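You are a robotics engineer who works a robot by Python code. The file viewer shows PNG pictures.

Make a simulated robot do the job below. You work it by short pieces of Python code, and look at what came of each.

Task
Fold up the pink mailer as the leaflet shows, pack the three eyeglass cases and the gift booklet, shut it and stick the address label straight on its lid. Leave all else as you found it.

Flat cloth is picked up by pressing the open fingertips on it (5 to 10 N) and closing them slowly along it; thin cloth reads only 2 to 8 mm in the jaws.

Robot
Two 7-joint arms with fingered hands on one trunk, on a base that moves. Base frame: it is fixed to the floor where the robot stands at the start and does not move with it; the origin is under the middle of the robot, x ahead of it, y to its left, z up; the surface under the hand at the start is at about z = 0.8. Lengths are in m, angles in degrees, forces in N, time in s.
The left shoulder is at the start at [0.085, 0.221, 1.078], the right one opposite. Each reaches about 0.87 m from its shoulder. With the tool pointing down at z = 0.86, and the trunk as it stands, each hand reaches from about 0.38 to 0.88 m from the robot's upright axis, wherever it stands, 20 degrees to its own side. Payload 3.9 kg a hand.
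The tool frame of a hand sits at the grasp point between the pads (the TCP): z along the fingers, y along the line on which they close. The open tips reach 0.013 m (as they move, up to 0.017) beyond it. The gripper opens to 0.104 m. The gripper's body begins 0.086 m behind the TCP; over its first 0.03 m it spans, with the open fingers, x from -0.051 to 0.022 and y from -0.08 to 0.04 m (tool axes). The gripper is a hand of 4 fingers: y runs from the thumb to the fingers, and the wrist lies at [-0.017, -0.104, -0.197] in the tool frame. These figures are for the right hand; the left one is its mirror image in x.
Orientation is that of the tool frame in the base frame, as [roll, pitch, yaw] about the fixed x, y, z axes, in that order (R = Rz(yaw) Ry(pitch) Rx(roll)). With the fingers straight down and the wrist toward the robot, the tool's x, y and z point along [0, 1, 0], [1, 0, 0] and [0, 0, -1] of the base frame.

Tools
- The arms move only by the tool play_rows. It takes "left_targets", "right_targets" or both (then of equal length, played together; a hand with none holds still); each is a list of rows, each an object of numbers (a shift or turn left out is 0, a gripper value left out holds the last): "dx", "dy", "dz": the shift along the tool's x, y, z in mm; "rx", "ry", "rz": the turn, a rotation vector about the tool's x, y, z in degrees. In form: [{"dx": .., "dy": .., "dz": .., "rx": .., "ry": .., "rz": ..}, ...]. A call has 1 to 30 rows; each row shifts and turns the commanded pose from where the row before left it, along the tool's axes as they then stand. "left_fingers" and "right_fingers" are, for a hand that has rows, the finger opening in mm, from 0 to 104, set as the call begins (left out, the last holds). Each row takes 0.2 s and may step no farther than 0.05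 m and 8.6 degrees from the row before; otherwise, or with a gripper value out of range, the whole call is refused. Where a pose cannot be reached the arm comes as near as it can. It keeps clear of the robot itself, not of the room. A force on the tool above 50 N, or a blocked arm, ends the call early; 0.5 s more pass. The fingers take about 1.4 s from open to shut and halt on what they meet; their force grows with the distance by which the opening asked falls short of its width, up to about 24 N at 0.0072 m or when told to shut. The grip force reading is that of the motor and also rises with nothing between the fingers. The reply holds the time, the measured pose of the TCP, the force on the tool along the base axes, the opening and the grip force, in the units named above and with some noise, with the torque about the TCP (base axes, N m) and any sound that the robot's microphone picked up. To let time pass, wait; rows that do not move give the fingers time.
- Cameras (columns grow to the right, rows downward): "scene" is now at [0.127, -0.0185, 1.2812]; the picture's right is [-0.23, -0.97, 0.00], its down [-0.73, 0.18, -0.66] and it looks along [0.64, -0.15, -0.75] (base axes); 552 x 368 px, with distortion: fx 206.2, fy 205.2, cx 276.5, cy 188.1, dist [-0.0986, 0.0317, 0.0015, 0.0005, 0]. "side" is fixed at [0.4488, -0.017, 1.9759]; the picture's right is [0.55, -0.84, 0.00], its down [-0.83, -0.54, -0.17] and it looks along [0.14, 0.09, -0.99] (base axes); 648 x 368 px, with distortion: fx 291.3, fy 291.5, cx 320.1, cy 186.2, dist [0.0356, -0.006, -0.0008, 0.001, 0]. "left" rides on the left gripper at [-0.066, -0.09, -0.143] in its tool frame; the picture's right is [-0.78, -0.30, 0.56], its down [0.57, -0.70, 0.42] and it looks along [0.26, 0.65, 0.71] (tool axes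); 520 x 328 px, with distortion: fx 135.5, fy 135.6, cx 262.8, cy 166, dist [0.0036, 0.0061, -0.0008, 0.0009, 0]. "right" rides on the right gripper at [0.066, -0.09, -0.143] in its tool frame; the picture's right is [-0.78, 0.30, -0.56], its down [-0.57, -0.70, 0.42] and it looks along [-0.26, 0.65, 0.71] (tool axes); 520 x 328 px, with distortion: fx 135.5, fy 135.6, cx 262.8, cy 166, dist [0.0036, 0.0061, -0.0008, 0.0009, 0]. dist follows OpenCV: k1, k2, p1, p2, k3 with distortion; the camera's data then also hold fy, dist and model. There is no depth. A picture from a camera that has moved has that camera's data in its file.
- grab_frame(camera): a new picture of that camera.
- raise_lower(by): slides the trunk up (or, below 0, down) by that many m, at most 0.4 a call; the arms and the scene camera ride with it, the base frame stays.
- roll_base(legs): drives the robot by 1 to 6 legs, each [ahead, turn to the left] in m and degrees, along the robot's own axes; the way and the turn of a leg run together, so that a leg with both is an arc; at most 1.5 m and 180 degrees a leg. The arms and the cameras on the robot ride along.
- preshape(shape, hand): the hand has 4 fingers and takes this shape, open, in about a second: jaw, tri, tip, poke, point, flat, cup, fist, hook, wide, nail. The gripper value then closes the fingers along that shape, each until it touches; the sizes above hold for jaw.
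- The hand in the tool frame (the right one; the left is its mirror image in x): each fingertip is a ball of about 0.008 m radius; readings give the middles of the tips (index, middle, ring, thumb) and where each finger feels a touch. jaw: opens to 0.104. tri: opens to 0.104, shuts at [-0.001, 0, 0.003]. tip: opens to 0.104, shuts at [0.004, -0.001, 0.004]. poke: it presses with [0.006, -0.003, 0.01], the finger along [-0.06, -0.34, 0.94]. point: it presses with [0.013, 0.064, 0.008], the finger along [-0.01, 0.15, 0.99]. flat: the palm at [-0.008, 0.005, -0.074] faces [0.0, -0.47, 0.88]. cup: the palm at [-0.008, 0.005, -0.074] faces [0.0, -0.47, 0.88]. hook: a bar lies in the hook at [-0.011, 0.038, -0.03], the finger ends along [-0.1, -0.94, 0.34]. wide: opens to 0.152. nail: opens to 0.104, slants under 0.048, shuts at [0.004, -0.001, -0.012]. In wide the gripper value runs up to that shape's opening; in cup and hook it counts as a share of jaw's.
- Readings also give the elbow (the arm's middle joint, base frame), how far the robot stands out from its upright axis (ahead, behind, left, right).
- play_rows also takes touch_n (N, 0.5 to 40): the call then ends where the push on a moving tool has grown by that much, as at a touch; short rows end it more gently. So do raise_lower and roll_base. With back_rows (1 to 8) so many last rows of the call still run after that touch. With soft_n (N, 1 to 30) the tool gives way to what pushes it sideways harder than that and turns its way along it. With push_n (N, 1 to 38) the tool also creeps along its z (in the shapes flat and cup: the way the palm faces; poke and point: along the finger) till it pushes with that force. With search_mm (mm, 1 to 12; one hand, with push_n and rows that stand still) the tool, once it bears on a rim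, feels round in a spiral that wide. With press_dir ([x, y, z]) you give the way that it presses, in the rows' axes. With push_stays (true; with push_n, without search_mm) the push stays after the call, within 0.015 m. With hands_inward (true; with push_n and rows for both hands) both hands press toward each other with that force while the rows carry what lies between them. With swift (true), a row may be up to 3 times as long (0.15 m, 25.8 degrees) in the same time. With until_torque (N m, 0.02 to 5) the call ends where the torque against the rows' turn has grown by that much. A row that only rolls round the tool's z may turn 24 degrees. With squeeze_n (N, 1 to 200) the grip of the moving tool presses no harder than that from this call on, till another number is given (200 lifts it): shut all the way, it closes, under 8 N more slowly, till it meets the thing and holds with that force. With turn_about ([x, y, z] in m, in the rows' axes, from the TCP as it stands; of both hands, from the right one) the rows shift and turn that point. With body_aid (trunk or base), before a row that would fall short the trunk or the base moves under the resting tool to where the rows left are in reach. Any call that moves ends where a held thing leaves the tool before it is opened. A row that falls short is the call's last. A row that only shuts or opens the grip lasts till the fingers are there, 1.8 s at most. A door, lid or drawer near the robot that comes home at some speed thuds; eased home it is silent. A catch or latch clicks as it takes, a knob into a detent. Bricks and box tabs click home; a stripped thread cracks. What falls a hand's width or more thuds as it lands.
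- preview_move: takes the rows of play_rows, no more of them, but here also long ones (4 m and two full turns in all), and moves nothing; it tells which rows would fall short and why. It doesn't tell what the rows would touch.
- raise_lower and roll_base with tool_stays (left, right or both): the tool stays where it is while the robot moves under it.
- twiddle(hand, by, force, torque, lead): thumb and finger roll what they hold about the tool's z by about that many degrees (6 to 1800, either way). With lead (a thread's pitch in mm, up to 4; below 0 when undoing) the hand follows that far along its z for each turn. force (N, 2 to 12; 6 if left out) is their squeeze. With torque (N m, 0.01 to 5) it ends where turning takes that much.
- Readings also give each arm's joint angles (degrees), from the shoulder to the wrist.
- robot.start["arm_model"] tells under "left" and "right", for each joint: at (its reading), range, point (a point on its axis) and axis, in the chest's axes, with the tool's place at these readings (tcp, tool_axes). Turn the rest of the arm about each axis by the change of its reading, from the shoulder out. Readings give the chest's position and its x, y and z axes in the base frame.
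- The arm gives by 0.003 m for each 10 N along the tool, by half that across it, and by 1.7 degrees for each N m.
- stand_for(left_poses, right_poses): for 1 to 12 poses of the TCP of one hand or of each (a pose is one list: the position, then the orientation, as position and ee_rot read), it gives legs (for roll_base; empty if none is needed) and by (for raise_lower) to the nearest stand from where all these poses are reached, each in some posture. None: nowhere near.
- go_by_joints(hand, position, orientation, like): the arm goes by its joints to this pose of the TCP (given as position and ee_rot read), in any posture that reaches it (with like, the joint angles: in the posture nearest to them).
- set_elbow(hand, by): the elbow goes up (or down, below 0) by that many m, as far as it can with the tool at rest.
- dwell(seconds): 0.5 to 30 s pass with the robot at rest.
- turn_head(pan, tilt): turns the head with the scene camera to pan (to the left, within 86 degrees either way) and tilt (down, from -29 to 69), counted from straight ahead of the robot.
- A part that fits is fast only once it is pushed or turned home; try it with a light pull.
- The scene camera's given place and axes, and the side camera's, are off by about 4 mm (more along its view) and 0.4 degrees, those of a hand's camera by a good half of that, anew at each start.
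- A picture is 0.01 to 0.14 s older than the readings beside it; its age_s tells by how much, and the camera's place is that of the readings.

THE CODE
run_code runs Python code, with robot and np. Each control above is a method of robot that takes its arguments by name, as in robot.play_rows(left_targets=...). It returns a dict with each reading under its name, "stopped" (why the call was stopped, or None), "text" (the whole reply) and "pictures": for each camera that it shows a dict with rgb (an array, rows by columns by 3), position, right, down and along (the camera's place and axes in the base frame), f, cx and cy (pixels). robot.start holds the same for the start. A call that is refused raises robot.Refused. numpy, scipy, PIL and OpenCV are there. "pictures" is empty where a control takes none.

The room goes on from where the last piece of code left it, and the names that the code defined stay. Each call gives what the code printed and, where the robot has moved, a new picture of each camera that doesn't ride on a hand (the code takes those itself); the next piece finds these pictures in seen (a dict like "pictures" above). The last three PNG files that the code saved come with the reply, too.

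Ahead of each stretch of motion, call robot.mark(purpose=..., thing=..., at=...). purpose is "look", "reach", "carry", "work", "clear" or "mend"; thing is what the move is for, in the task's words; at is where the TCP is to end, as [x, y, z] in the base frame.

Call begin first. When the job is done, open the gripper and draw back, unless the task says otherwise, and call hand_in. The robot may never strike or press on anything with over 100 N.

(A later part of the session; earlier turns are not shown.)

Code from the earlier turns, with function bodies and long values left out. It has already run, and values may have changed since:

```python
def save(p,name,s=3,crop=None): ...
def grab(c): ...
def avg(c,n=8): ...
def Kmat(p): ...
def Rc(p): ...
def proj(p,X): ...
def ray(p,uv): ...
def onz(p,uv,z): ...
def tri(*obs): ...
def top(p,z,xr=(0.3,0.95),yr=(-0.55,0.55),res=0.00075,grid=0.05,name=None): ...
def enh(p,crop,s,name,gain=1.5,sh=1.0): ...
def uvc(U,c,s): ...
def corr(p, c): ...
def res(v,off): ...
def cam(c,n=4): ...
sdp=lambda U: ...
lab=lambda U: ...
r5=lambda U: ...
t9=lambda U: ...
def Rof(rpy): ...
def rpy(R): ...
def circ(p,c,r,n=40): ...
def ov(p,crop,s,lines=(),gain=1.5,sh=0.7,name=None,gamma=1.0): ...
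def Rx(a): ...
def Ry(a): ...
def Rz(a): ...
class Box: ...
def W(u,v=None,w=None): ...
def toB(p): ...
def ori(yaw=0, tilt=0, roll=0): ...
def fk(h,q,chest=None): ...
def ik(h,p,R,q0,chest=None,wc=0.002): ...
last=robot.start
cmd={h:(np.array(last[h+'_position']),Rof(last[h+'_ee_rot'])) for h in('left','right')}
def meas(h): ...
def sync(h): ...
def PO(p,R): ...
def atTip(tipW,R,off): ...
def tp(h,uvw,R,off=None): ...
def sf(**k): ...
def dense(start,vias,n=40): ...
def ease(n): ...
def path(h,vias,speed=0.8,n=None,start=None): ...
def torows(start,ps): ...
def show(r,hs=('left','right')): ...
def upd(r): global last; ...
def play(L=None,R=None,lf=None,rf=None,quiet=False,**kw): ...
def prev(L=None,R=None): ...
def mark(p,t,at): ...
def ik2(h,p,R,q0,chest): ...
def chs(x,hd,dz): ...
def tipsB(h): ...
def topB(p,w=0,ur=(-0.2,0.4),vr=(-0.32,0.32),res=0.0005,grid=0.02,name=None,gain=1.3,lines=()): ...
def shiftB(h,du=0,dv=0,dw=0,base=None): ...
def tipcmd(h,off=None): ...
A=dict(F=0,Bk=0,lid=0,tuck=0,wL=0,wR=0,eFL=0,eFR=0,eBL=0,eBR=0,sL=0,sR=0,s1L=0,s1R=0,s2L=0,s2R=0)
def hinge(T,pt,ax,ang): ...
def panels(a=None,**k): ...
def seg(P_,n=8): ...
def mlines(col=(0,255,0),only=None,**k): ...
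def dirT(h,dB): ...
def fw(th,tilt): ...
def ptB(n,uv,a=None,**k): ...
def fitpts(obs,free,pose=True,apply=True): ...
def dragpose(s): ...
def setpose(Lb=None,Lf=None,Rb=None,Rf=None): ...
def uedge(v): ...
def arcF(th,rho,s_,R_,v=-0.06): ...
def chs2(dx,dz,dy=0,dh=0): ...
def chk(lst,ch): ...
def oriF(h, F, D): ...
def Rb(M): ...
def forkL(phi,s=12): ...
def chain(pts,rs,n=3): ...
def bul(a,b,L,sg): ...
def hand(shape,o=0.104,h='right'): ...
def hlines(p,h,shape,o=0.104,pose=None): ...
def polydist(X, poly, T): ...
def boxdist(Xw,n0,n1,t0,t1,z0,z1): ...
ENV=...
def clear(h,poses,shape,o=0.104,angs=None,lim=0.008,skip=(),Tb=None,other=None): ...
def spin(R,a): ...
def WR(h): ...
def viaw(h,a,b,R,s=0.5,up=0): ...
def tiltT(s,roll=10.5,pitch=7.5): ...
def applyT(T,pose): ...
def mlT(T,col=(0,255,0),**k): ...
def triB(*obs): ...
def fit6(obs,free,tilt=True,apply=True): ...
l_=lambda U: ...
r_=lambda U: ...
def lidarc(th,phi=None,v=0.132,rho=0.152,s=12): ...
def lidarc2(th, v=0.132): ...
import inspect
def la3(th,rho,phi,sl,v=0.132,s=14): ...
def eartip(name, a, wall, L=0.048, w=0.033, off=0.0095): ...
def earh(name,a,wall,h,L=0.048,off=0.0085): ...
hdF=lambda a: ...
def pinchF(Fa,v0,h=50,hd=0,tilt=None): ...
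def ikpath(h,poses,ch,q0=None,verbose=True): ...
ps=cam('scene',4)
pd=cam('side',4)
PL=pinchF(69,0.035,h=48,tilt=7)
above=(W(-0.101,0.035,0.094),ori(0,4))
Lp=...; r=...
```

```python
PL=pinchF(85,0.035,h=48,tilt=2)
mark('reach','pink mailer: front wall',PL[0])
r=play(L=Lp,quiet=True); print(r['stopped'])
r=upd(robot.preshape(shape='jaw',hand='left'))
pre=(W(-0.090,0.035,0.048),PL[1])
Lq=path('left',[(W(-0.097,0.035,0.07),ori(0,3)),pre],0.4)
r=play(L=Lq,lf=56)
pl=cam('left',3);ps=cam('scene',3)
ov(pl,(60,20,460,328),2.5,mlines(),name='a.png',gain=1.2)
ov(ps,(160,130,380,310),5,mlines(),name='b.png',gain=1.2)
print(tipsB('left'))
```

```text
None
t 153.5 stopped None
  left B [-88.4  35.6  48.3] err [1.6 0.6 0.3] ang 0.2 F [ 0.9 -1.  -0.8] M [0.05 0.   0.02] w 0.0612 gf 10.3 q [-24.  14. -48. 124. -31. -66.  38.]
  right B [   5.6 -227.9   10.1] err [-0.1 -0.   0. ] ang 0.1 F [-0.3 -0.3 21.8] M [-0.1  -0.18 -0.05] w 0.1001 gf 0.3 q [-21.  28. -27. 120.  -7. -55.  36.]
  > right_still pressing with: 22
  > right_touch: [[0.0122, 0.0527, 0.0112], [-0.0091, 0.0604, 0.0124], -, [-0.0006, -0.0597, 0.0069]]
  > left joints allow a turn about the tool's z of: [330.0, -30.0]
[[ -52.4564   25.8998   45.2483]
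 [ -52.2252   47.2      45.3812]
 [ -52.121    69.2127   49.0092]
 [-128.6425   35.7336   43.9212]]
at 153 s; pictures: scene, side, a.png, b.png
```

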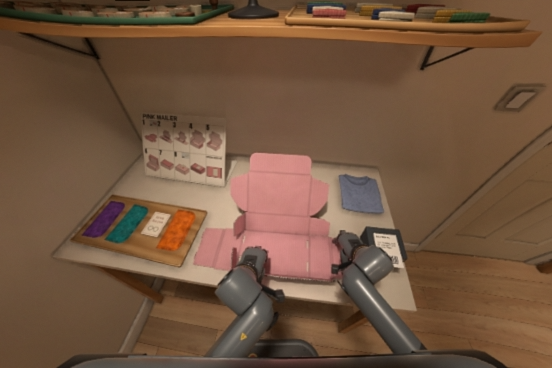

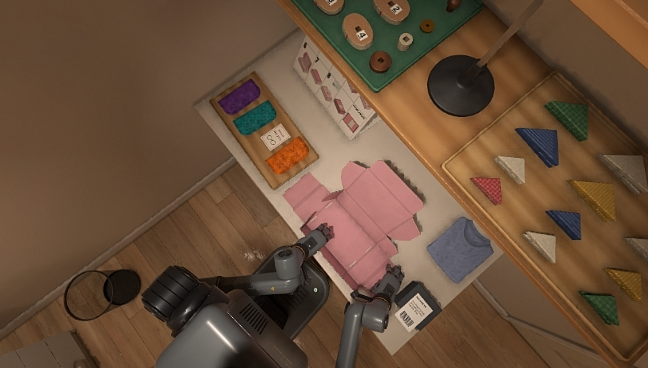

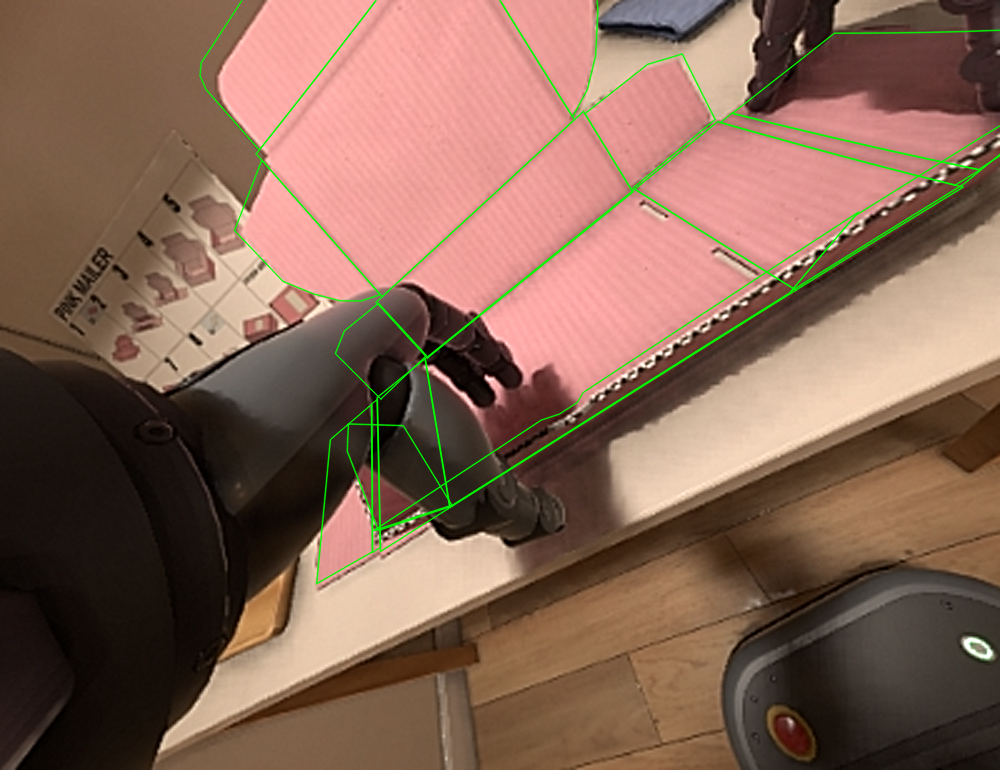

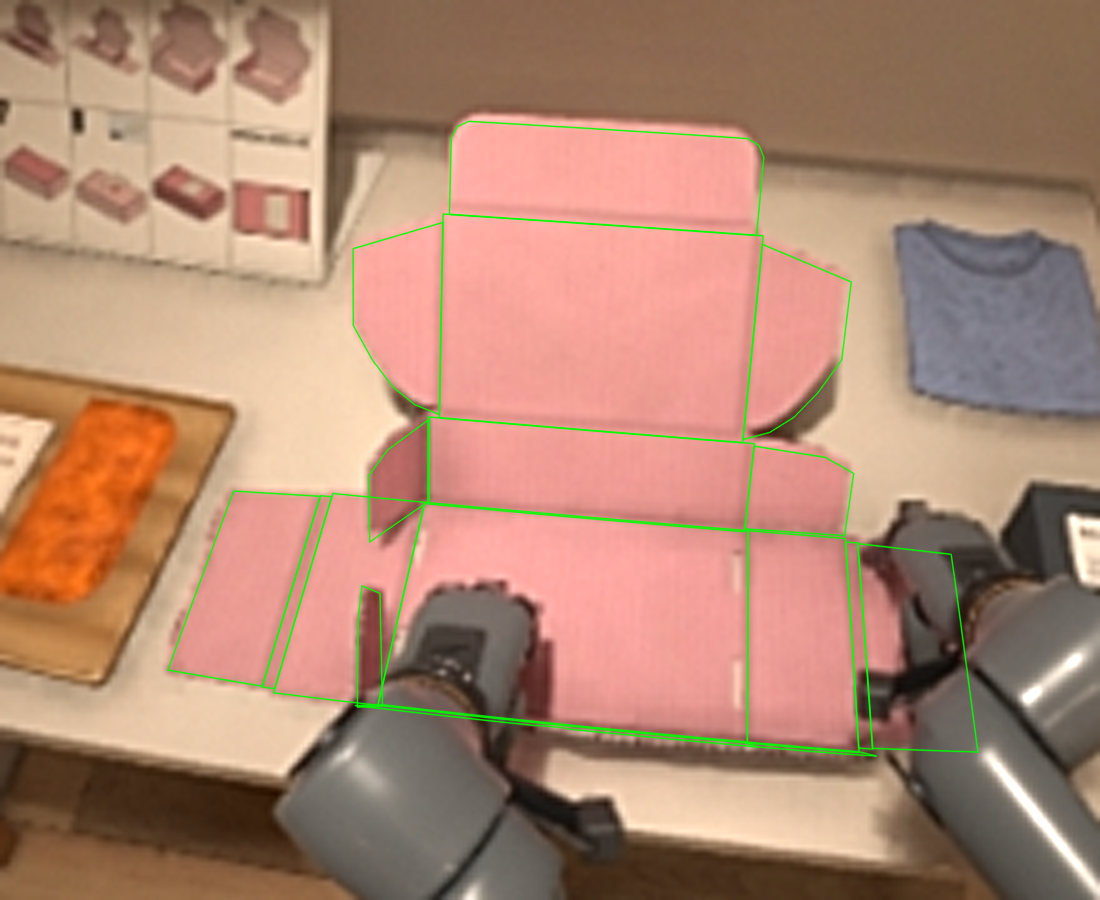

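```python
mark('work','pink mailer: hold by the front wall',PL[0])
r=play(L=path('left',[PL],n=5),lf=0)
print(tipsB('left'))
if not r['stopped']:
    r=play(L=[cmd['left']]*4,push_n=14,push_stays=True); sync('left')
pl=cam('left',3);ps=cam('scene',3)
ov(pl,(60,20,460,328),2.5,mlines(F=85),name='a.png',gain=1.2)
print(tipsB('left'))
```

```text
t 156.6 stopped None
  left B [-81.6  35.   49.6] err [ 1.6 -0.   2.8] ang 0.6 F [-1.8  1.4  5.7] M [-0.02  0.02 -0.05] w 0.0 gf 24.3 q [-23.  13. -48. 123. -30. -66.  38.]
  right B [   5.4 -228.    10.1] err [-0.3 -0.1  0. ] ang 0.1 F [ 0.3 -1.  20. ] M [-0.07 -0.17 -0.05] w 0.1001 gf 0.0 q [-21.  28. -27. 120.  -7. -55.  36.]
  > left_touch: [[-0.0074, -0.0025, 0.0036], [0.0108, -0.0028, 0.0022], [0.0305, -0.0034, 0.0013], [0.0004, -0.0063, 0.0026]]
  > right_still pressing with: 22
  > right_touch: [[0.0117, 0.0531, 0.0107], [-0.0088, 0.0594, 0.0117], -, [0.0001, -0.06, 0.0071]]
  > left joints allow a turn about the tool's z of: [330.0, -30.0]
[[-79.1096  28.4523  45.1458]
 [-78.1504  46.1696  48.2613]
 [-79.4138  64.6862  49.5763]
 [-92.9653  34.6385  46.9232]]
t 157.6 stopped None
  left B [-80.6  35.3  49.2] err [2.6 0.3 2.4] ang 0.6 F [-2.5  1.7 15.5] M [ 0.04  0.07 -0.03] w 0.0 gf 24.5 q [-23.  13. -48. 123. -30. -65.  38.]
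  right B [   5.  -228.    10.2] err [-0.7 -0.1  0.1] ang 0.1 F [ 1.1 -0.7 21.4] M [-0.09 -0.11 -0.05] w 0.1001 gf 0.8 q [-21.  28. -27. 120.  -7. -55.  36.]
  > left_mean force: [-1.49, 1.76, 11.13]
  > left_still pressing with: 14
  > left_touch: [[-0.0071, -0.0031, 0.0035], [0.0114, -0.0023, 0.0017], [0.0304, -0.0024, 0.0006], [0.0002, -0.0061, 0.0024]]
  > right_mean force: [0.04, -0.69, 20.91]
  > right_still pressing with: 22
  > right_touch: [[0.0126, 0.053, 0.0105], [-0.0092, 0.0611, 0.0115], -, [0.0002, -0.0596, 0.0065]]
  > left joints allow a turn about the tool's z of: [330.0, -30.0]
[[-78.1197  28.7505  44.7204]
 [-77.2028  46.453   47.9316]
 [-78.5036  64.9602  49.3388]
 [-91.9925  34.903   46.4813]]
at 158 s; pictures: scene, side, a.png
```

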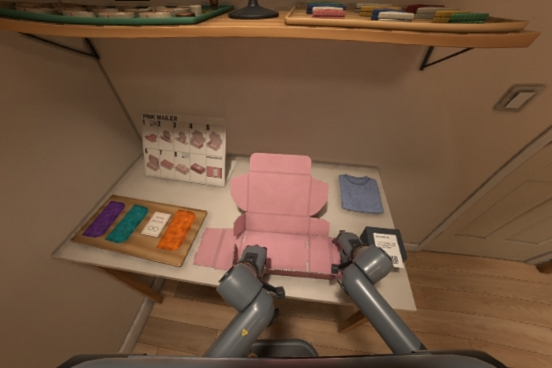

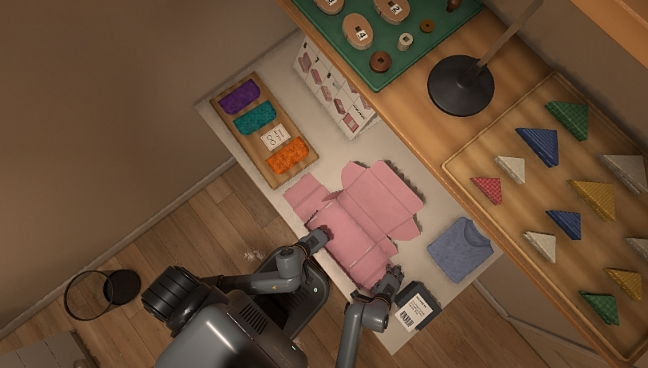

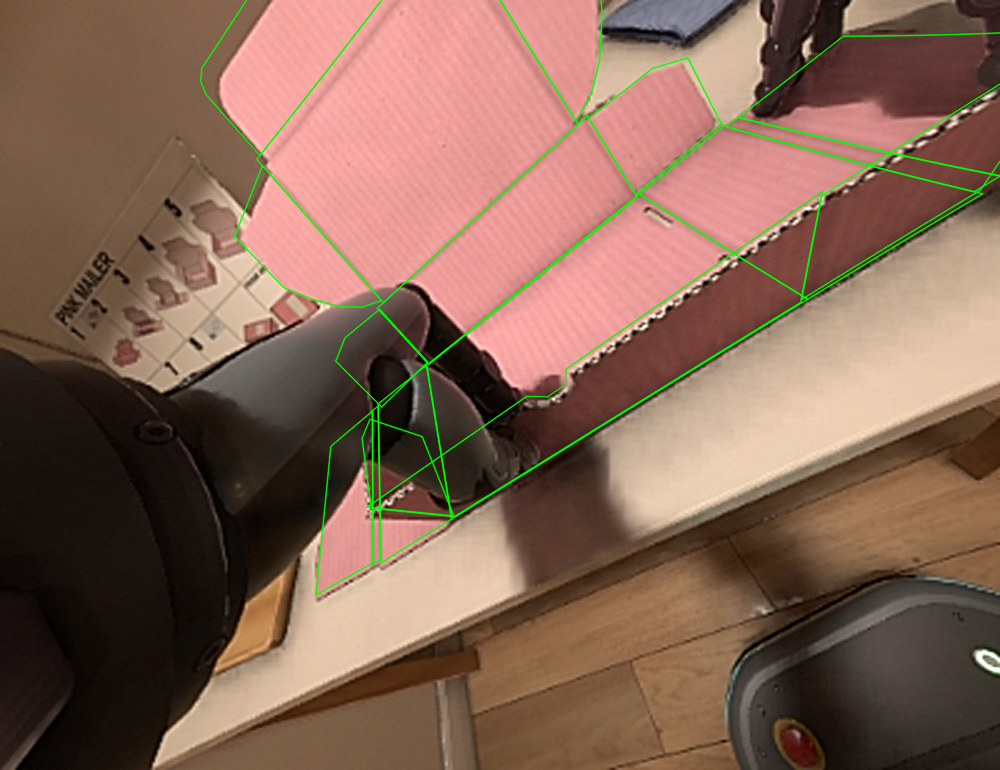

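```python
A.update(F=84,Bk=58)
hold=('left','jaw',0.0,cmd['left'])
s0=shiftB('right',0,0,0.022)
E1=tp('right',(0.129,-0.197,0.082),ori(76,14,4))
vv=[(W(0.025,-0.232,0.062),ori(18,0)),(W(0.07,-0.238,0.078),ori(45,2)),E1]
Rp=path('right',vv,0.95,start=s0);print(len(Rp),toB(E1[0]))
clear('right',Rp,'jaw',0.1,lim=0.015)
vaR=[tp('right',(0.131,-0.181,0.05),ori(76,15,4)),tp('right',(0.124,-0.171,0.037),ori(76,15,4)),tp('right',(0.105,-0.169,0.036),ori(76,15,4))]
EBR=[(10,86,36),(25,85,34),(45,82,32),(65,80,31),(85,77,31),(100,74,30),(115,70,28),(128,66,26),(139,62,25),(149,59,24),(156,57,23)]
hdB=lambda a:76-max(0,a-120)*0.3
Re=[tp('right',earh('eBR',a,wl,h),ori(hdB(a),15,4*max(0,1-a/135))) for a,wl,h in EBR]
print([np.round(earh('eBR',a,wl,h)*1000) for a,wl,h in EBR])
clear('right',Re,'point',angs=[dict(Bk=wl,lid=0,eBR=a) for a,wl,h in EBR],lim=0.008,other=hold)
R2=path('right',vaR+Re,0.45,start=E1);print(len(R2))
clear('right',R2[:4],'point',lim=0.012)
r=prev(R=[s0]+Rp+R2)
```

```text
11 [ 0.1258 -0.259   0.0659]
    right ('thumb', 'disp') [(6, 10), (7, 1), (8, -10), (9, -2), (10, 3)]
    right ('thumb', 'label') [(8, 12)]
[array([  83., -169.,   35.]), array([  70., -168.,   34.]), array([  56., -161.,   34.]), array([  45., -149.,   36.]), array([  40., -134.,   40.]), array([  40., -121.,   41.]), array([  44., -108.,   42.]), array([ 50., -98.,  41.]), array([ 57., -90.,  39.]), array([ 63., -84.,  36.]), array([ 68., -80.,  34.])]
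    right ('index', 'eBR') ((0, -1), '..', (0, -1), '..', (10, 1))
    right ('thumb', 'eBR') [(0, 3), (1, 8)]
13
    right ('index', 'eBR') [(2, 7), (3, -9)]
    right ('thumb', 'eBR') [(3, 8)]
every row is in reach
right fingertips at the last pose, as now bent (base frame): [[0.546, -0.184, 0.816], [0.566, -0.195, 0.818], [0.584, -0.211, 0.82], [0.483, -0.275, 0.791]]
at 158 s; pictures: scene, side
```

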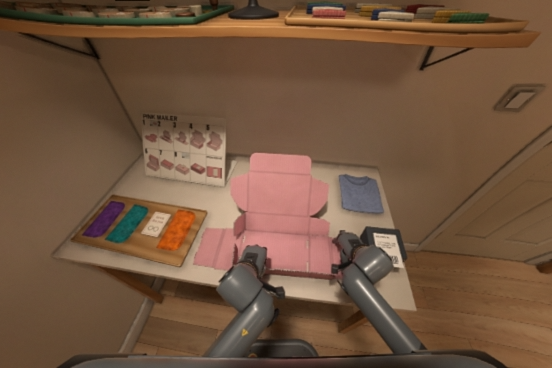

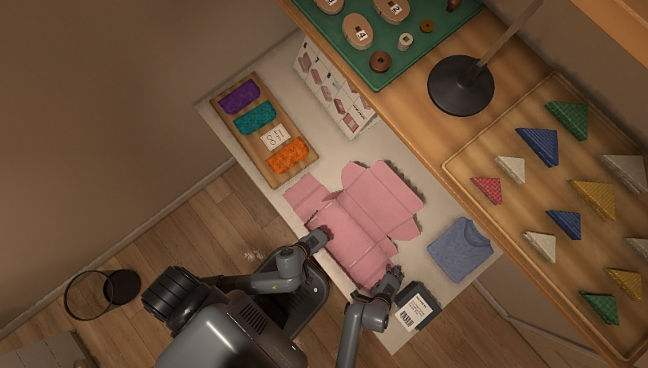

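```python
vv=[(W(0.03,-0.232,0.062),ori(18,0)),(W(0.08,-0.242,0.076),ori(46,2)),tp('right',(0.129,-0.195,0.080),ori(72,12,3))]
s0=shiftB('right',0,0,0.028)
Rp=path('right',vv+vaR[:1],0.95,start=s0);print(len(Rp))
clear('right',Rp,'point',lim=0.015)
r=prev(R=[s0]+Rp)
if 'every row' in r['text']:
    mark('reach','pink mailer: right back ear',vaR[0][0])
    play(R=[shiftB('right',0,0,0.012),shiftB('right',0,0,0.036)],quiet=True); sync('right')
    r=upd(robot.preshape(shape='point',hand='right'))
    r=play(R=path('right',vv+vaR[:1],0.95))
    pl=cam('left',3);pd=cam('side',3)
    ov(pl,(200,0,520,200),3,mlines(),name='a.png',gain=1.2)
    ov(pd,(290,170,450,330),6,mlines(),name='b.png',gain=1.2)
    print(tipsB('right'))
```

```text
11
    right ('index', 'eBR') [(10, 10)]
every row is in reach
right fingertips at the last pose, as now bent (base frame): [[0.58, -0.299, 0.83], [0.603, -0.307, 0.831], [0.623, -0.319, 0.831], [0.534, -0.4, 0.804]]
t 163.7 stopped None
  left B [-79.8  33.8  49. ] err [ 0.8 -1.4 -0.2] ang 0.3 F [-3.   2.2 13.2] M [-0.03  0.04 -0.04] w 0.0 gf 23.8 q [-23.  13. -48. 123. -30. -66.  38.]
  right B [ 129.1 -243.4   32.5] err [ 1.3 -0.7 -0.4] ang 0.5 F [ 0.7 -0.6  0.6] M [-0.02  0.03 -0.01] w 0.0002 gf 0.0 q [ 17.  46. -20.  83.  97. -64. -68.]
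  > left_still pressing with: 14
  > left_touch: [[-0.0069, -0.003, 0.0038], [0.012, -0.0027, 0.0013], [0.0294, -0.0047, 0.0005], [0.0001, -0.0059, 0.0021]]
  > right joints allow a turn about the tool's z of: [260.0, -130.0]
[[ 132.3697 -181.145    49.1716]
 [ 138.8395 -267.1623   84.9008]
 [ 156.4699 -276.5225   88.2331]
 [ 117.9121 -217.1021   66.6054]]
at 164 s; pictures: scene, side, a.png, b.png
```

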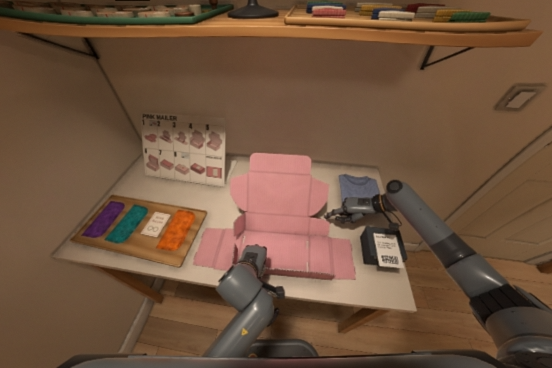

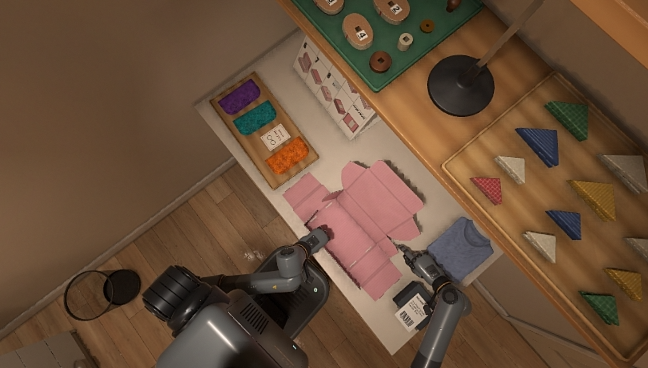

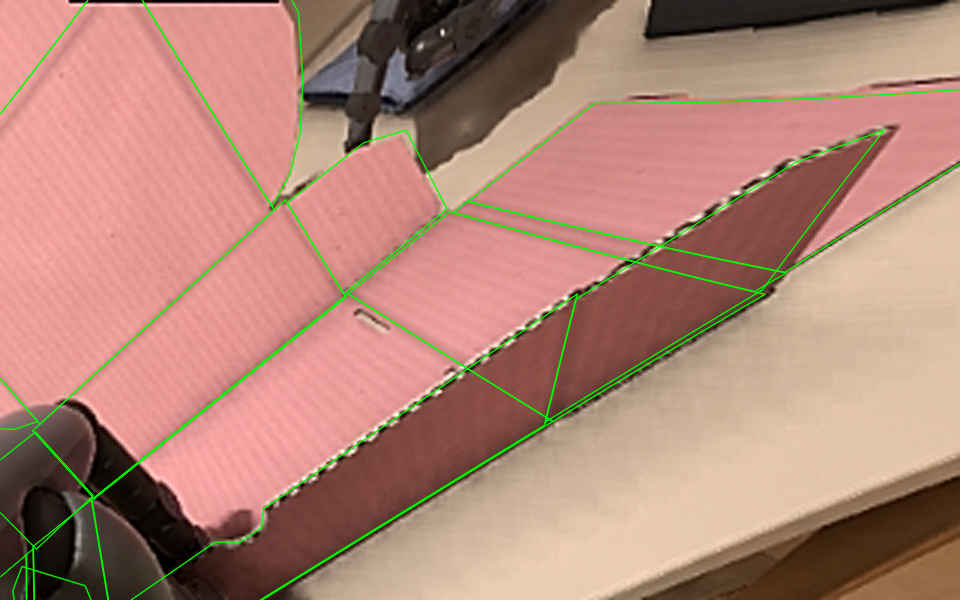

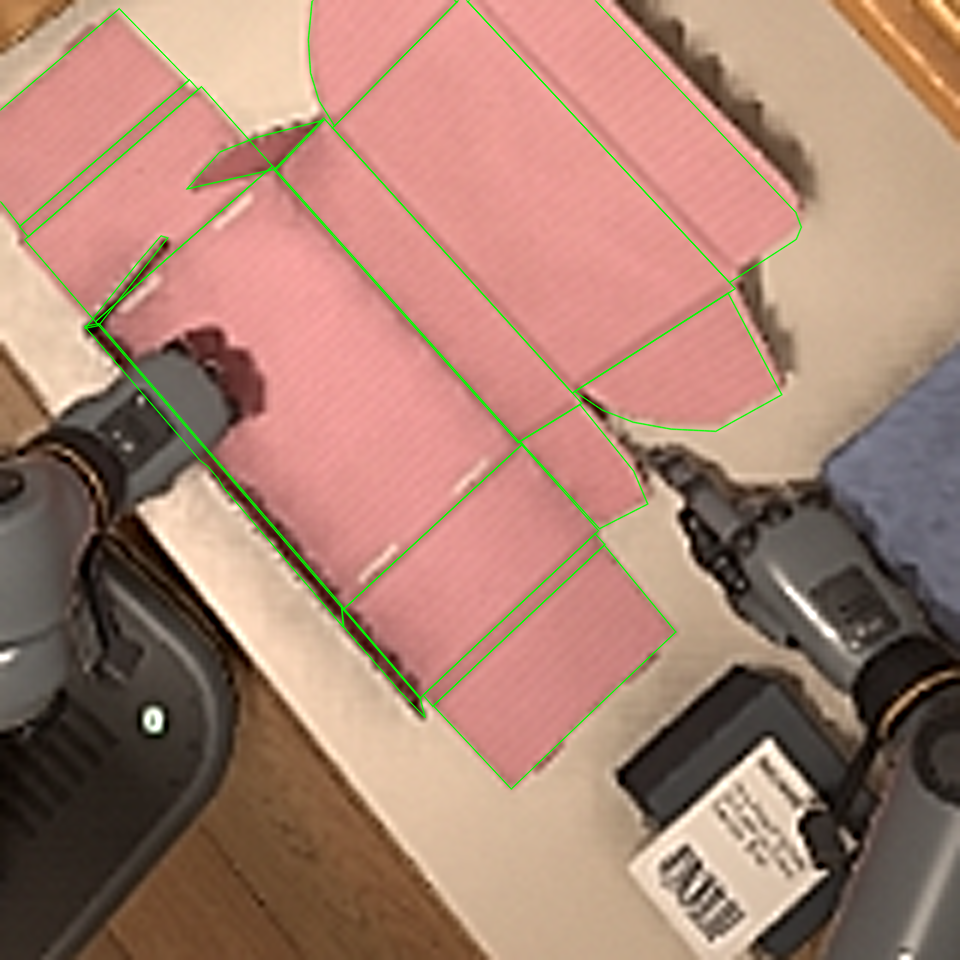

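```python
Rp=path('right',vaR[1:]+Re,0.38)
clear('right',Rp,'point',lim=0.015,skip=('eBR',))
mark('work','pink mailer: right back ear in',Rp[-1][0])
r=play(R=Rp);print(len(Rp))
pl=cam('left',3);pd=cam('side',3)
ov(pl,(200,0,520,200),3,mlines(eBR=156),name='a.png',gain=1.2)
ov(pd,(290,170,450,330),6,mlines(eBR=156),name='b.png',gain=1.2)
print(ENV['disp'],ENV['label'])
```

```text
right ('wrist', 'disp') [(3, 14), (4, 14)]
t 166.6 stopped None
  left B [-80.   33.8  48.9] err [ 0.6 -1.5 -0.3] ang 0.3 F [-2.3  1.5 13.2] M [-0.06  0.03 -0.07] w 0.0 gf 24.1 q [-23.  13. -48. 123. -30. -66.  38.]
  right B [  56.4 -140.5   17.4] err [ 2.1 -0.   0. ] ang 0.3 F [-1.  -0.3 -0.7] M [ 0.02 -0.    0.06] w 0.0002 gf 0.0 q [  1.  42. -28. 110.  66. -43. -38.]
  > left_still pressing with: 14
  > left_touch: [[-0.0064, -0.0033, 0.0043], [0.011, -0.0032, 0.0021], [0.0295, -0.0037, 0.0001], [-0.0003, -0.0061, 0.0014]]
  > right_touch: [[0.009, 0.07, 0.0061], -, -, -]
  > right joints allow a turn about the tool's z of: [70.0, -250.0]
13
(0.5, 0.615, -0.35, -0.23, 0.8, 0.883) (0.468, 0.6, -0.33, -0.25, 0.872, 0.884)
at 167 s; pictures: scene, side, a.png, b.png
```

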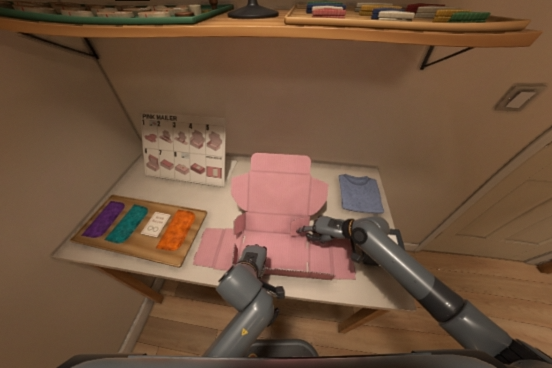

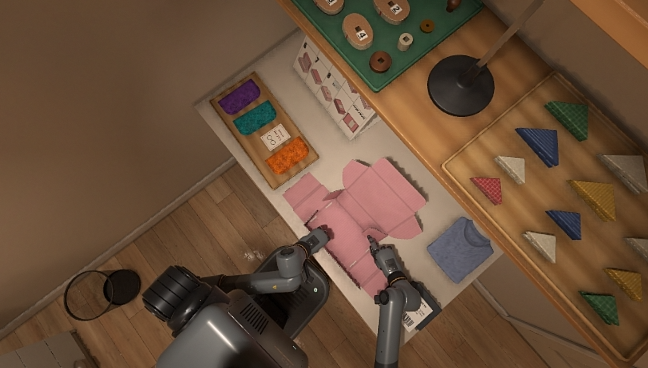

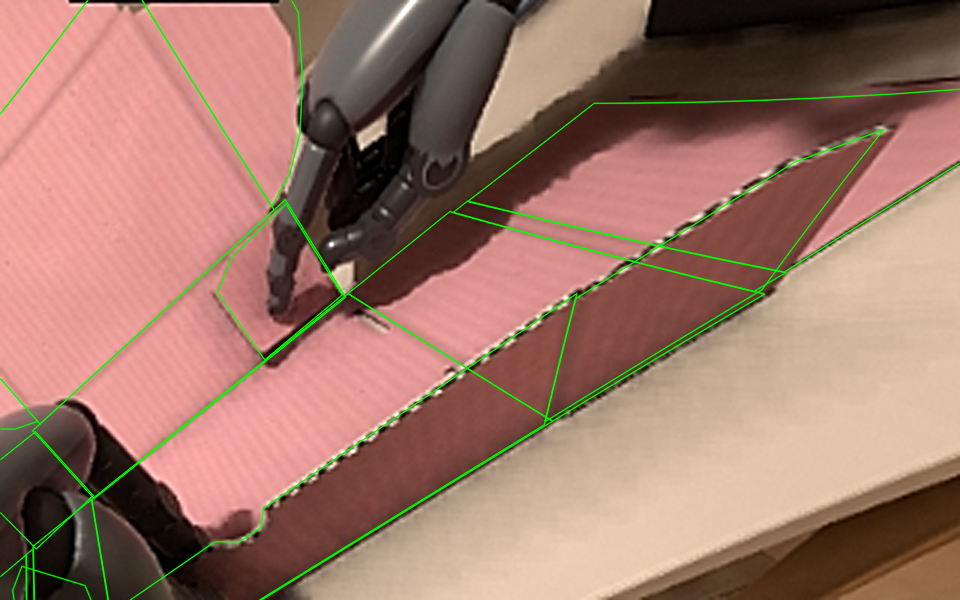

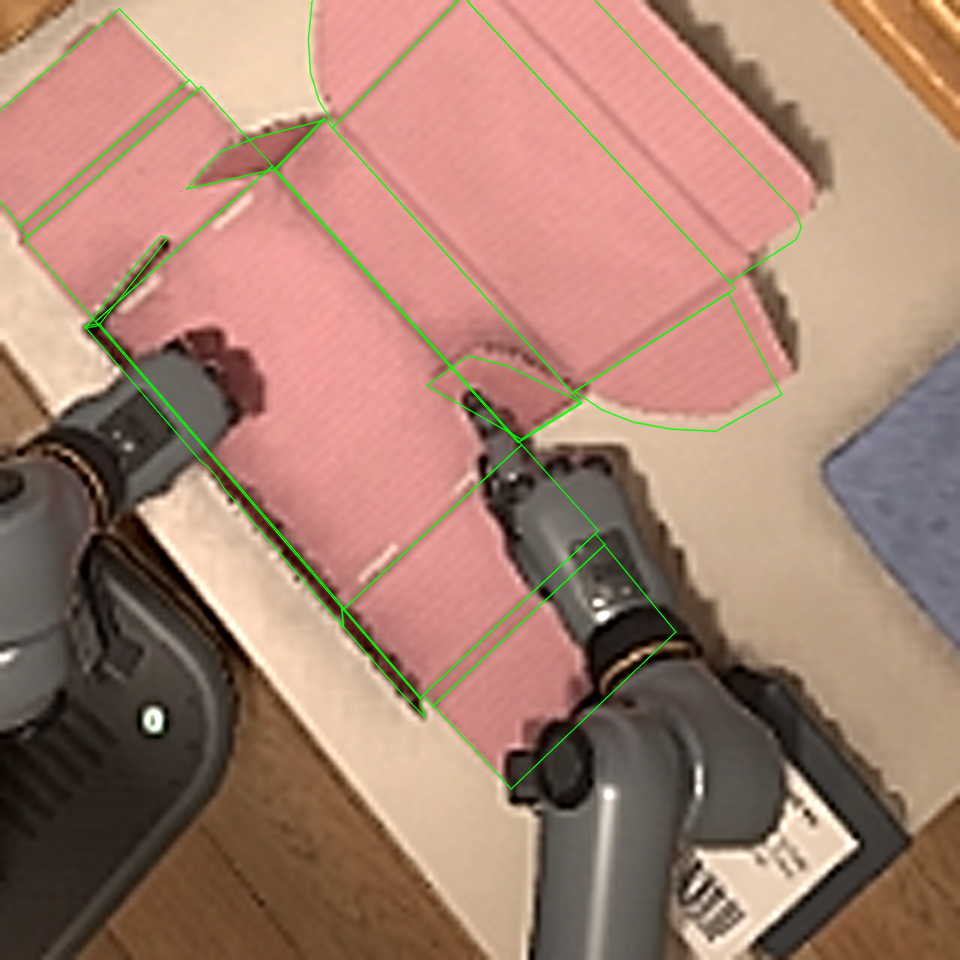

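```python
A.update(eBR=78)
EFR=[(6,84,33),(25,84,33),(45,84,32),(65,84,32),(85,84,31),(103,84,30),(120,84,30),(135,84,30),(148,84,30),(157,84,30),(162,84,30)]
hdR=lambda a:72+20*max(0,min(1,(a-85)/77))
Rf=[tp('right',earh('eFR',a,wl,h),ori(hdR(a),15,0)) for a,wl,h in EFR]
print([np.round(earh('eFR',a,wl,h)*1000) for a,wl,h in EFR])
clear('right',Rf,'point',angs=[dict(F=wl,eFR=a) for a,wl,h in EFR],lim=0.008,other=hold)
vb=[tp('right',(0.046,-0.102,0.040),ori(70,15)),tp('right',(0.020,-0.140,0.052),ori(74,14)),tp('right',(-0.030,-0.176,0.088),ori(77,12)),tp('right',(-0.078,-0.186,0.092),ori(76,12)),tp('right',(-0.108,-0.178,0.064),ori(73,13)),tp('right',(-0.105,-0.170,0.036),ori(72,15))]
Ra=path('right',vb,0.7);print(len(Ra))
clear('right',Ra,'point',lim=0.012,other=hold)
Rb_=path('right',Rf,0.45,start=Ra[-1]);print(len(Rb_))
prev(R=Ra+Rb_)
ikpath('right',[Ra[4],Ra[-1],Rb_[4],Rb_[-1]],chs2(0,0));
```

```text
[array([ -87., -169.,   31.]), array([ -71., -168.,   33.]), array([ -55., -161.,   34.]), array([ -43., -149.,   35.]), array([ -36., -134.,   35.]), array([ -33., -118.,   34.]), array([ -36., -104.,   34.]), array([-42., -93.,  33.]), array([-49., -84.,  32.]), array([-55., -80.,  32.]), array([-58., -77.,  31.])]
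    right ('index', 'eFR') ((0, 1), '..', (0, 1), '..', (10, 1))
10
    right ('palm', 'eBR') [(0, 12)]
    right ('index', 'eBR') [(0, 0), (1, 0), (2, -6)]
    right ('middle', 'eBR') [(0, -2)]
    right ('ring', 'eBR') [(0, 11)]
    right ('thumb', 'eBR') [(0, -10), (1, 1)]
10
every row is in reach
right fingertips at the last pose, as now bent (base frame): [[0.434, -0.14, 0.834], [0.437, -0.226, 0.87], [0.455, -0.234, 0.875], [0.419, -0.176, 0.851]]
    0 [-15.  62. -11. 124.  92. -51. -56.] 0.0
    1 [-21.  79. -28. 130. 103. -20. -67.] 0.0
    2 [-10.  60. -28. 121.  85. -37. -54.] 0.0
    3 [  1.  52. -32. 115.  88. -52. -65.] 0.0
at 167 s; pictures: scene, side
```

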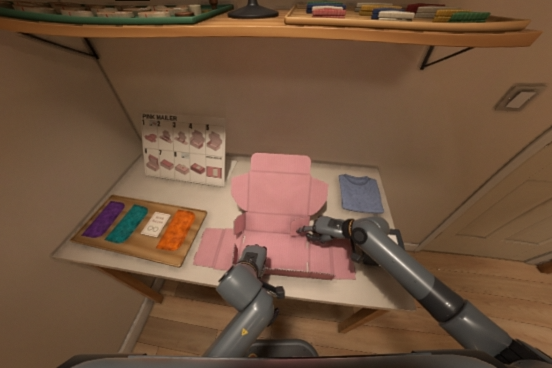

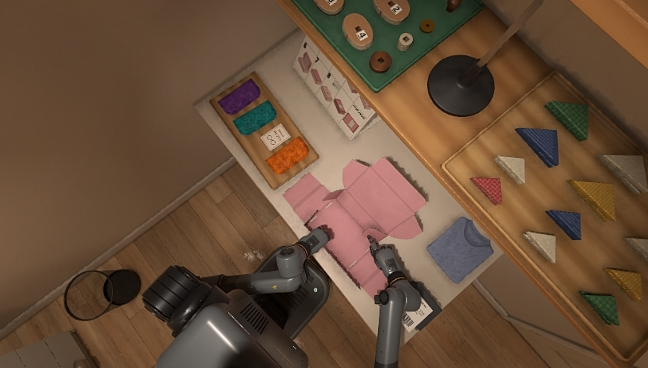

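```python
hdR=lambda a:80+12*max(0,min(1,(a-85)/77))
Rf=[tp('right',earh('eFR',a,wl,h),ori(hdR(a),15,0)) for a,wl,h in EFR]
vb=[tp('right',(0.046,-0.102,0.040),ori(70,15)),tp('right',(0.020,-0.140,0.052),ori(76,14)),tp('right',(-0.030,-0.176,0.088),ori(80,12)),tp('right',(-0.078,-0.186,0.092),ori(81,12)),tp('right',(-0.108,-0.178,0.064),ori(80,13)),tp('right',(-0.105,-0.170,0.036),ori(80,15))]
Ra=path('right',vb,0.7)
clear('right',Ra,'point',lim=0.010,other=hold,skip=('eBR',))
clear('right',Rf,'point',angs=[dict(F=wl,eFR=a) for a,wl,h in EFR],lim=0.008,other=hold)
mark('reach','pink mailer: right front ear',Ra[-1][0])
r=play(R=Ra)
pd0=cam('side',3)
if not r['stopped'] and np.linalg.norm(last['right_force'])<2.5:
    Rp=path('right',Rf,0.4)
    mark('work','pink mailer: right front ear in',Rp[-1][0])
    r=play(R=Rp)
pl=cam('left',3);pd=cam('side',3)
ov(pd0,(290,170,450,330),6,mlines(),name='a.png',gain=1.2)
ov(pl,(200,0,520,200),3,mlines(eFR=160),name='b.png',gain=1.2)
ov(pd,(290,170,450,330),6,mlines(eFR=160),name='c.png',gain=1.2);
```

```text
right clear
    right ('index', 'eFR') ((0, 0), '..', (0, 0), '..', (10, 1))
t 169.0 stopped None
  left B [-79.7  34.   48.9] err [ 0.9 -1.3 -0.3] ang 0.2 F [-1.   2.7 12.9] M [-0.01  0.04 -0.06] w 0.0 gf 23.4 q [-23.  13. -48. 123. -30. -66.  38.]
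  right B [-100.8 -233.2   19.9] err [ 1.9 -1.2  0.2] ang 0.5 F [-0.6 -0.1  0.2] M [-0.01  0.02  0.01] w 0.0959 gf 0.0 q [-27.  58. -12. 126.  92. -48. -69.]
  > left_still pressing with: 14
  > left_touch: [[-0.007, -0.0025, 0.0036], [0.0113, -0.0023, 0.0016], [0.0295, -0.004, 0.0001], [0.0008, -0.0057, 0.002]]
  > right joints allow a turn about the tool's z of: [90.0, -230.0]
t 171.2 stopped None
  left B [-79.9  33.8  48.9] err [ 0.7 -1.5 -0.3] ang 0.2 F [-2.7  1.5 13. ] M [-0.01  0.02 -0.02] w 0.0 gf 23.7 q [-23.  13. -48. 123. -30. -66.  38.]
  right B [ -40.9 -138.7   16.5] err [ 2.4 -1.2  1.4] ang 0.3 F [ 0.6 -0.7 -0.1] M [ 0.02 -0.   -0.01] w 0.0959 gf 0.0 q [ -2.  48. -29. 115.  85. -56. -64.]
  > left_still pressing with: 14
  > left_touch: [[-0.007, -0.0039, 0.0043], [0.0117, -0.0043, 0.0013], [0.0294, -0.0041, -0.0001], [0.0002, -0.0073, 0.0024]]
  > right_touch: [[0.0177, 0.0684, 0.0062], -, -, -]
  > right joints allow a turn about the tool's z of: [100.0, -230.0]
at 171 s; pictures: scene, side, a.png, b.png, c.png
```

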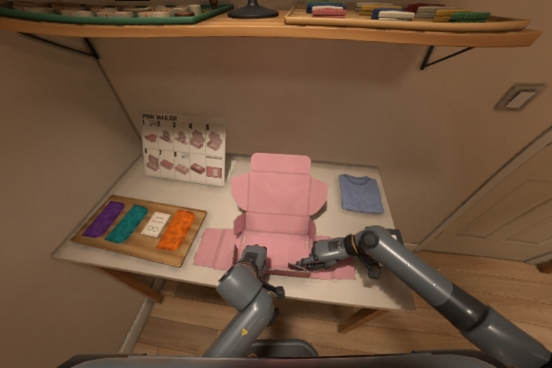

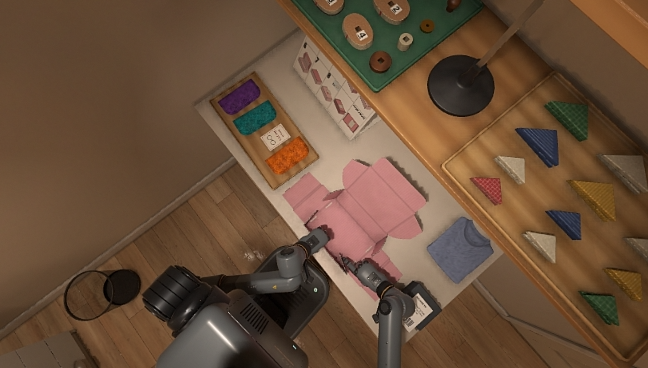

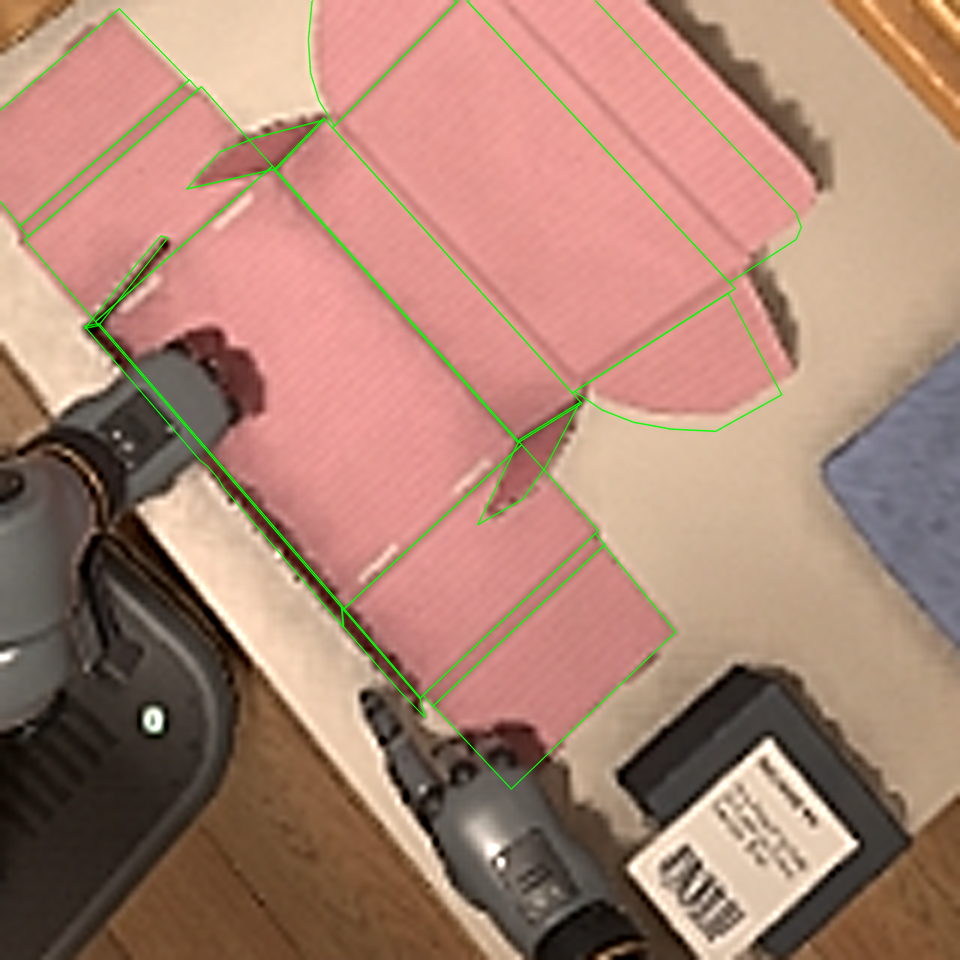

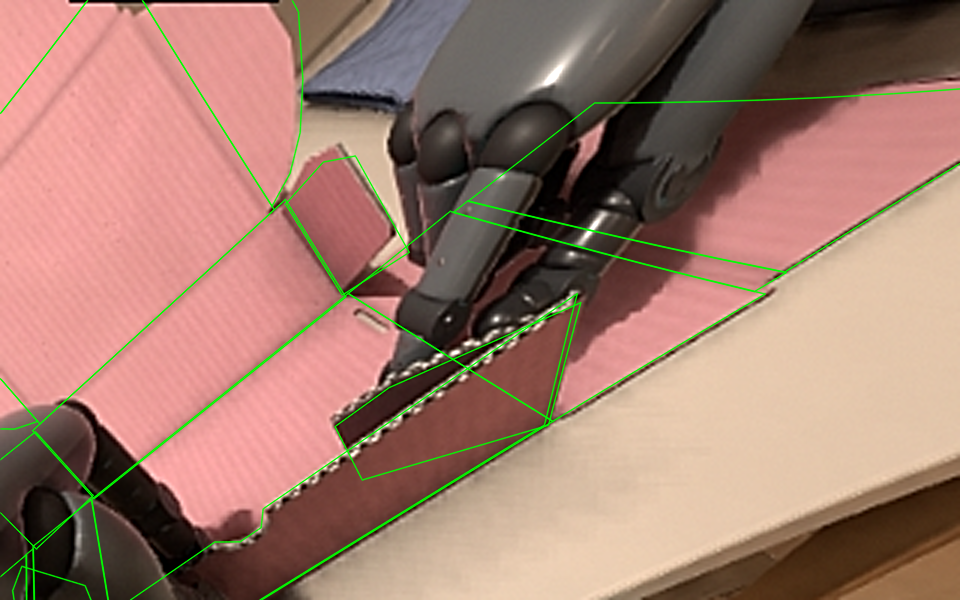

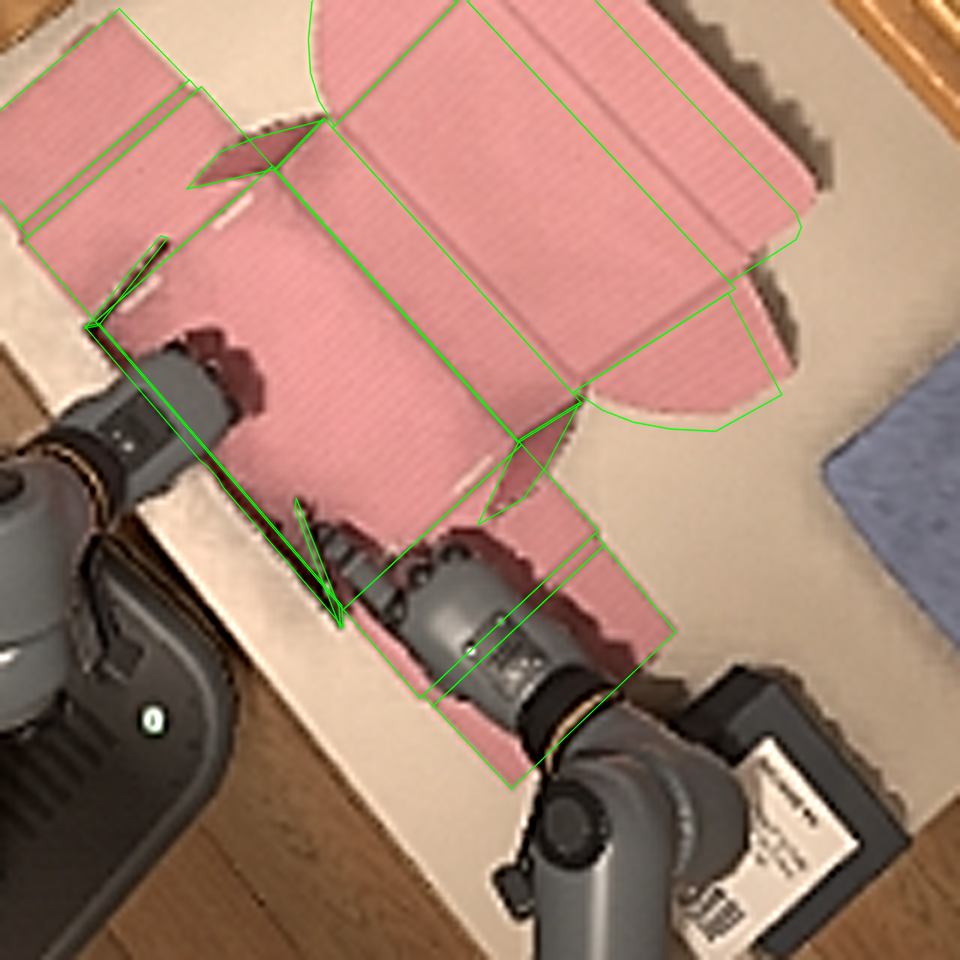

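```python
A.update(Bk=52,eBR=80,eFR=80,lid=-2)
FTs={'right':np.array([-0.0104,0.105,-0.019]),'left':np.array([0.0104,0.105,-0.019])}
def fl(h,uvw,hd,tilt,roll=0): return tp(h,uvw,ori(hd,tilt,roll),FTs[h])
topB(pd0,0.0,(-0.18,0.14),(-0.46,-0.1),0.0004,name='a.png');topB(pd0,0.077,(-0.18,0.14),(-0.46,-0.1),0.0004,name='b.png')
def pitchT(th):
    R=Ry(th); c=np.array([0.079,0,-0.002]); return (R,c-R@c)
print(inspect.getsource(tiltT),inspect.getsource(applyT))
R_,t_=pitchT(18);print(R_@np.array([-0.079,0,0])+t_)
for hd,ti,ro in[(60,8,0),(66,8,0),(72,8,0),(66,8,-8),(66,8,8)]:
    P_=[fl('right',(-0.048-0.045*np.cos(np.radians(hd))*k,-0.243-0.045*np.sin(np.radians(hd))*k,0.011),hd,ti,ro) for k in (1,0.5,0)]
    print(hd,ti,ro); clear('right',P_,'flat',angs=dict(F=66),Tb=pitchT(18),lim=0.015)
```

```text
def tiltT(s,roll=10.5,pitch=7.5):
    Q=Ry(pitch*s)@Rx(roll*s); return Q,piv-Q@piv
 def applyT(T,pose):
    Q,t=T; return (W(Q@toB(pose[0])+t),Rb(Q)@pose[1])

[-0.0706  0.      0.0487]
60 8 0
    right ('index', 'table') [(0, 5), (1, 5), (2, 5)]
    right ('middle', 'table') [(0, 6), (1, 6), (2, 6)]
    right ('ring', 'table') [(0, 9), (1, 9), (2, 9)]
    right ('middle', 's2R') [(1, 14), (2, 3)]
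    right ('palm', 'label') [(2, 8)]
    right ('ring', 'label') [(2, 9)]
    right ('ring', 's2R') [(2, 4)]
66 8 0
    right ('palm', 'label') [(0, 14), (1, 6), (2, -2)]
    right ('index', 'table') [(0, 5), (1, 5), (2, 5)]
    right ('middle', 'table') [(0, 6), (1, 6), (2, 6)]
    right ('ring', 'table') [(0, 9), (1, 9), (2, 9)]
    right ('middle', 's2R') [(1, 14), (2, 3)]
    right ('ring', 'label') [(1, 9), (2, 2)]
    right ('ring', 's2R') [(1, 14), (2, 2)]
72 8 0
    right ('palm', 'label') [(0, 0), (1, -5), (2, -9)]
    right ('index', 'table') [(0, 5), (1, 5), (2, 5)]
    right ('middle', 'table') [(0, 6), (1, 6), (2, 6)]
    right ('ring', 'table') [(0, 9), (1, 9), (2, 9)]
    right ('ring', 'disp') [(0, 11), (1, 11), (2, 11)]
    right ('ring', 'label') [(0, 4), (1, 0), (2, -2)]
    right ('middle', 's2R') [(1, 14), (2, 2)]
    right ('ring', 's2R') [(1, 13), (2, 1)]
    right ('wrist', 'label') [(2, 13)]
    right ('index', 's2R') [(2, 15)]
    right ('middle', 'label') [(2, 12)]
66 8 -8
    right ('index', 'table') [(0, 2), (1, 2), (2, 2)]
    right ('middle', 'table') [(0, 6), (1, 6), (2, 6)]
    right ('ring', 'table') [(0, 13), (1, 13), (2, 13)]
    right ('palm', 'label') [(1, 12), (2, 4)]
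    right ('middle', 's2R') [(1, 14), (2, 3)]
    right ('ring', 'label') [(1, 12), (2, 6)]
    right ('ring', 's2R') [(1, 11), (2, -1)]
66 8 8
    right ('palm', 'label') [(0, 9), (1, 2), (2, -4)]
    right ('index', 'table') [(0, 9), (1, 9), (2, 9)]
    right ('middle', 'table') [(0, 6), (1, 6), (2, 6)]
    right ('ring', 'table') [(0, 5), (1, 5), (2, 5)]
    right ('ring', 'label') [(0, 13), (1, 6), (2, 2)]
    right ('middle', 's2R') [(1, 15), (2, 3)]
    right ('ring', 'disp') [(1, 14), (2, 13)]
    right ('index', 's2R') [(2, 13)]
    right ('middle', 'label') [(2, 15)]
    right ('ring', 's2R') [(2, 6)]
at 171 s; pictures: a.png, b.png
```

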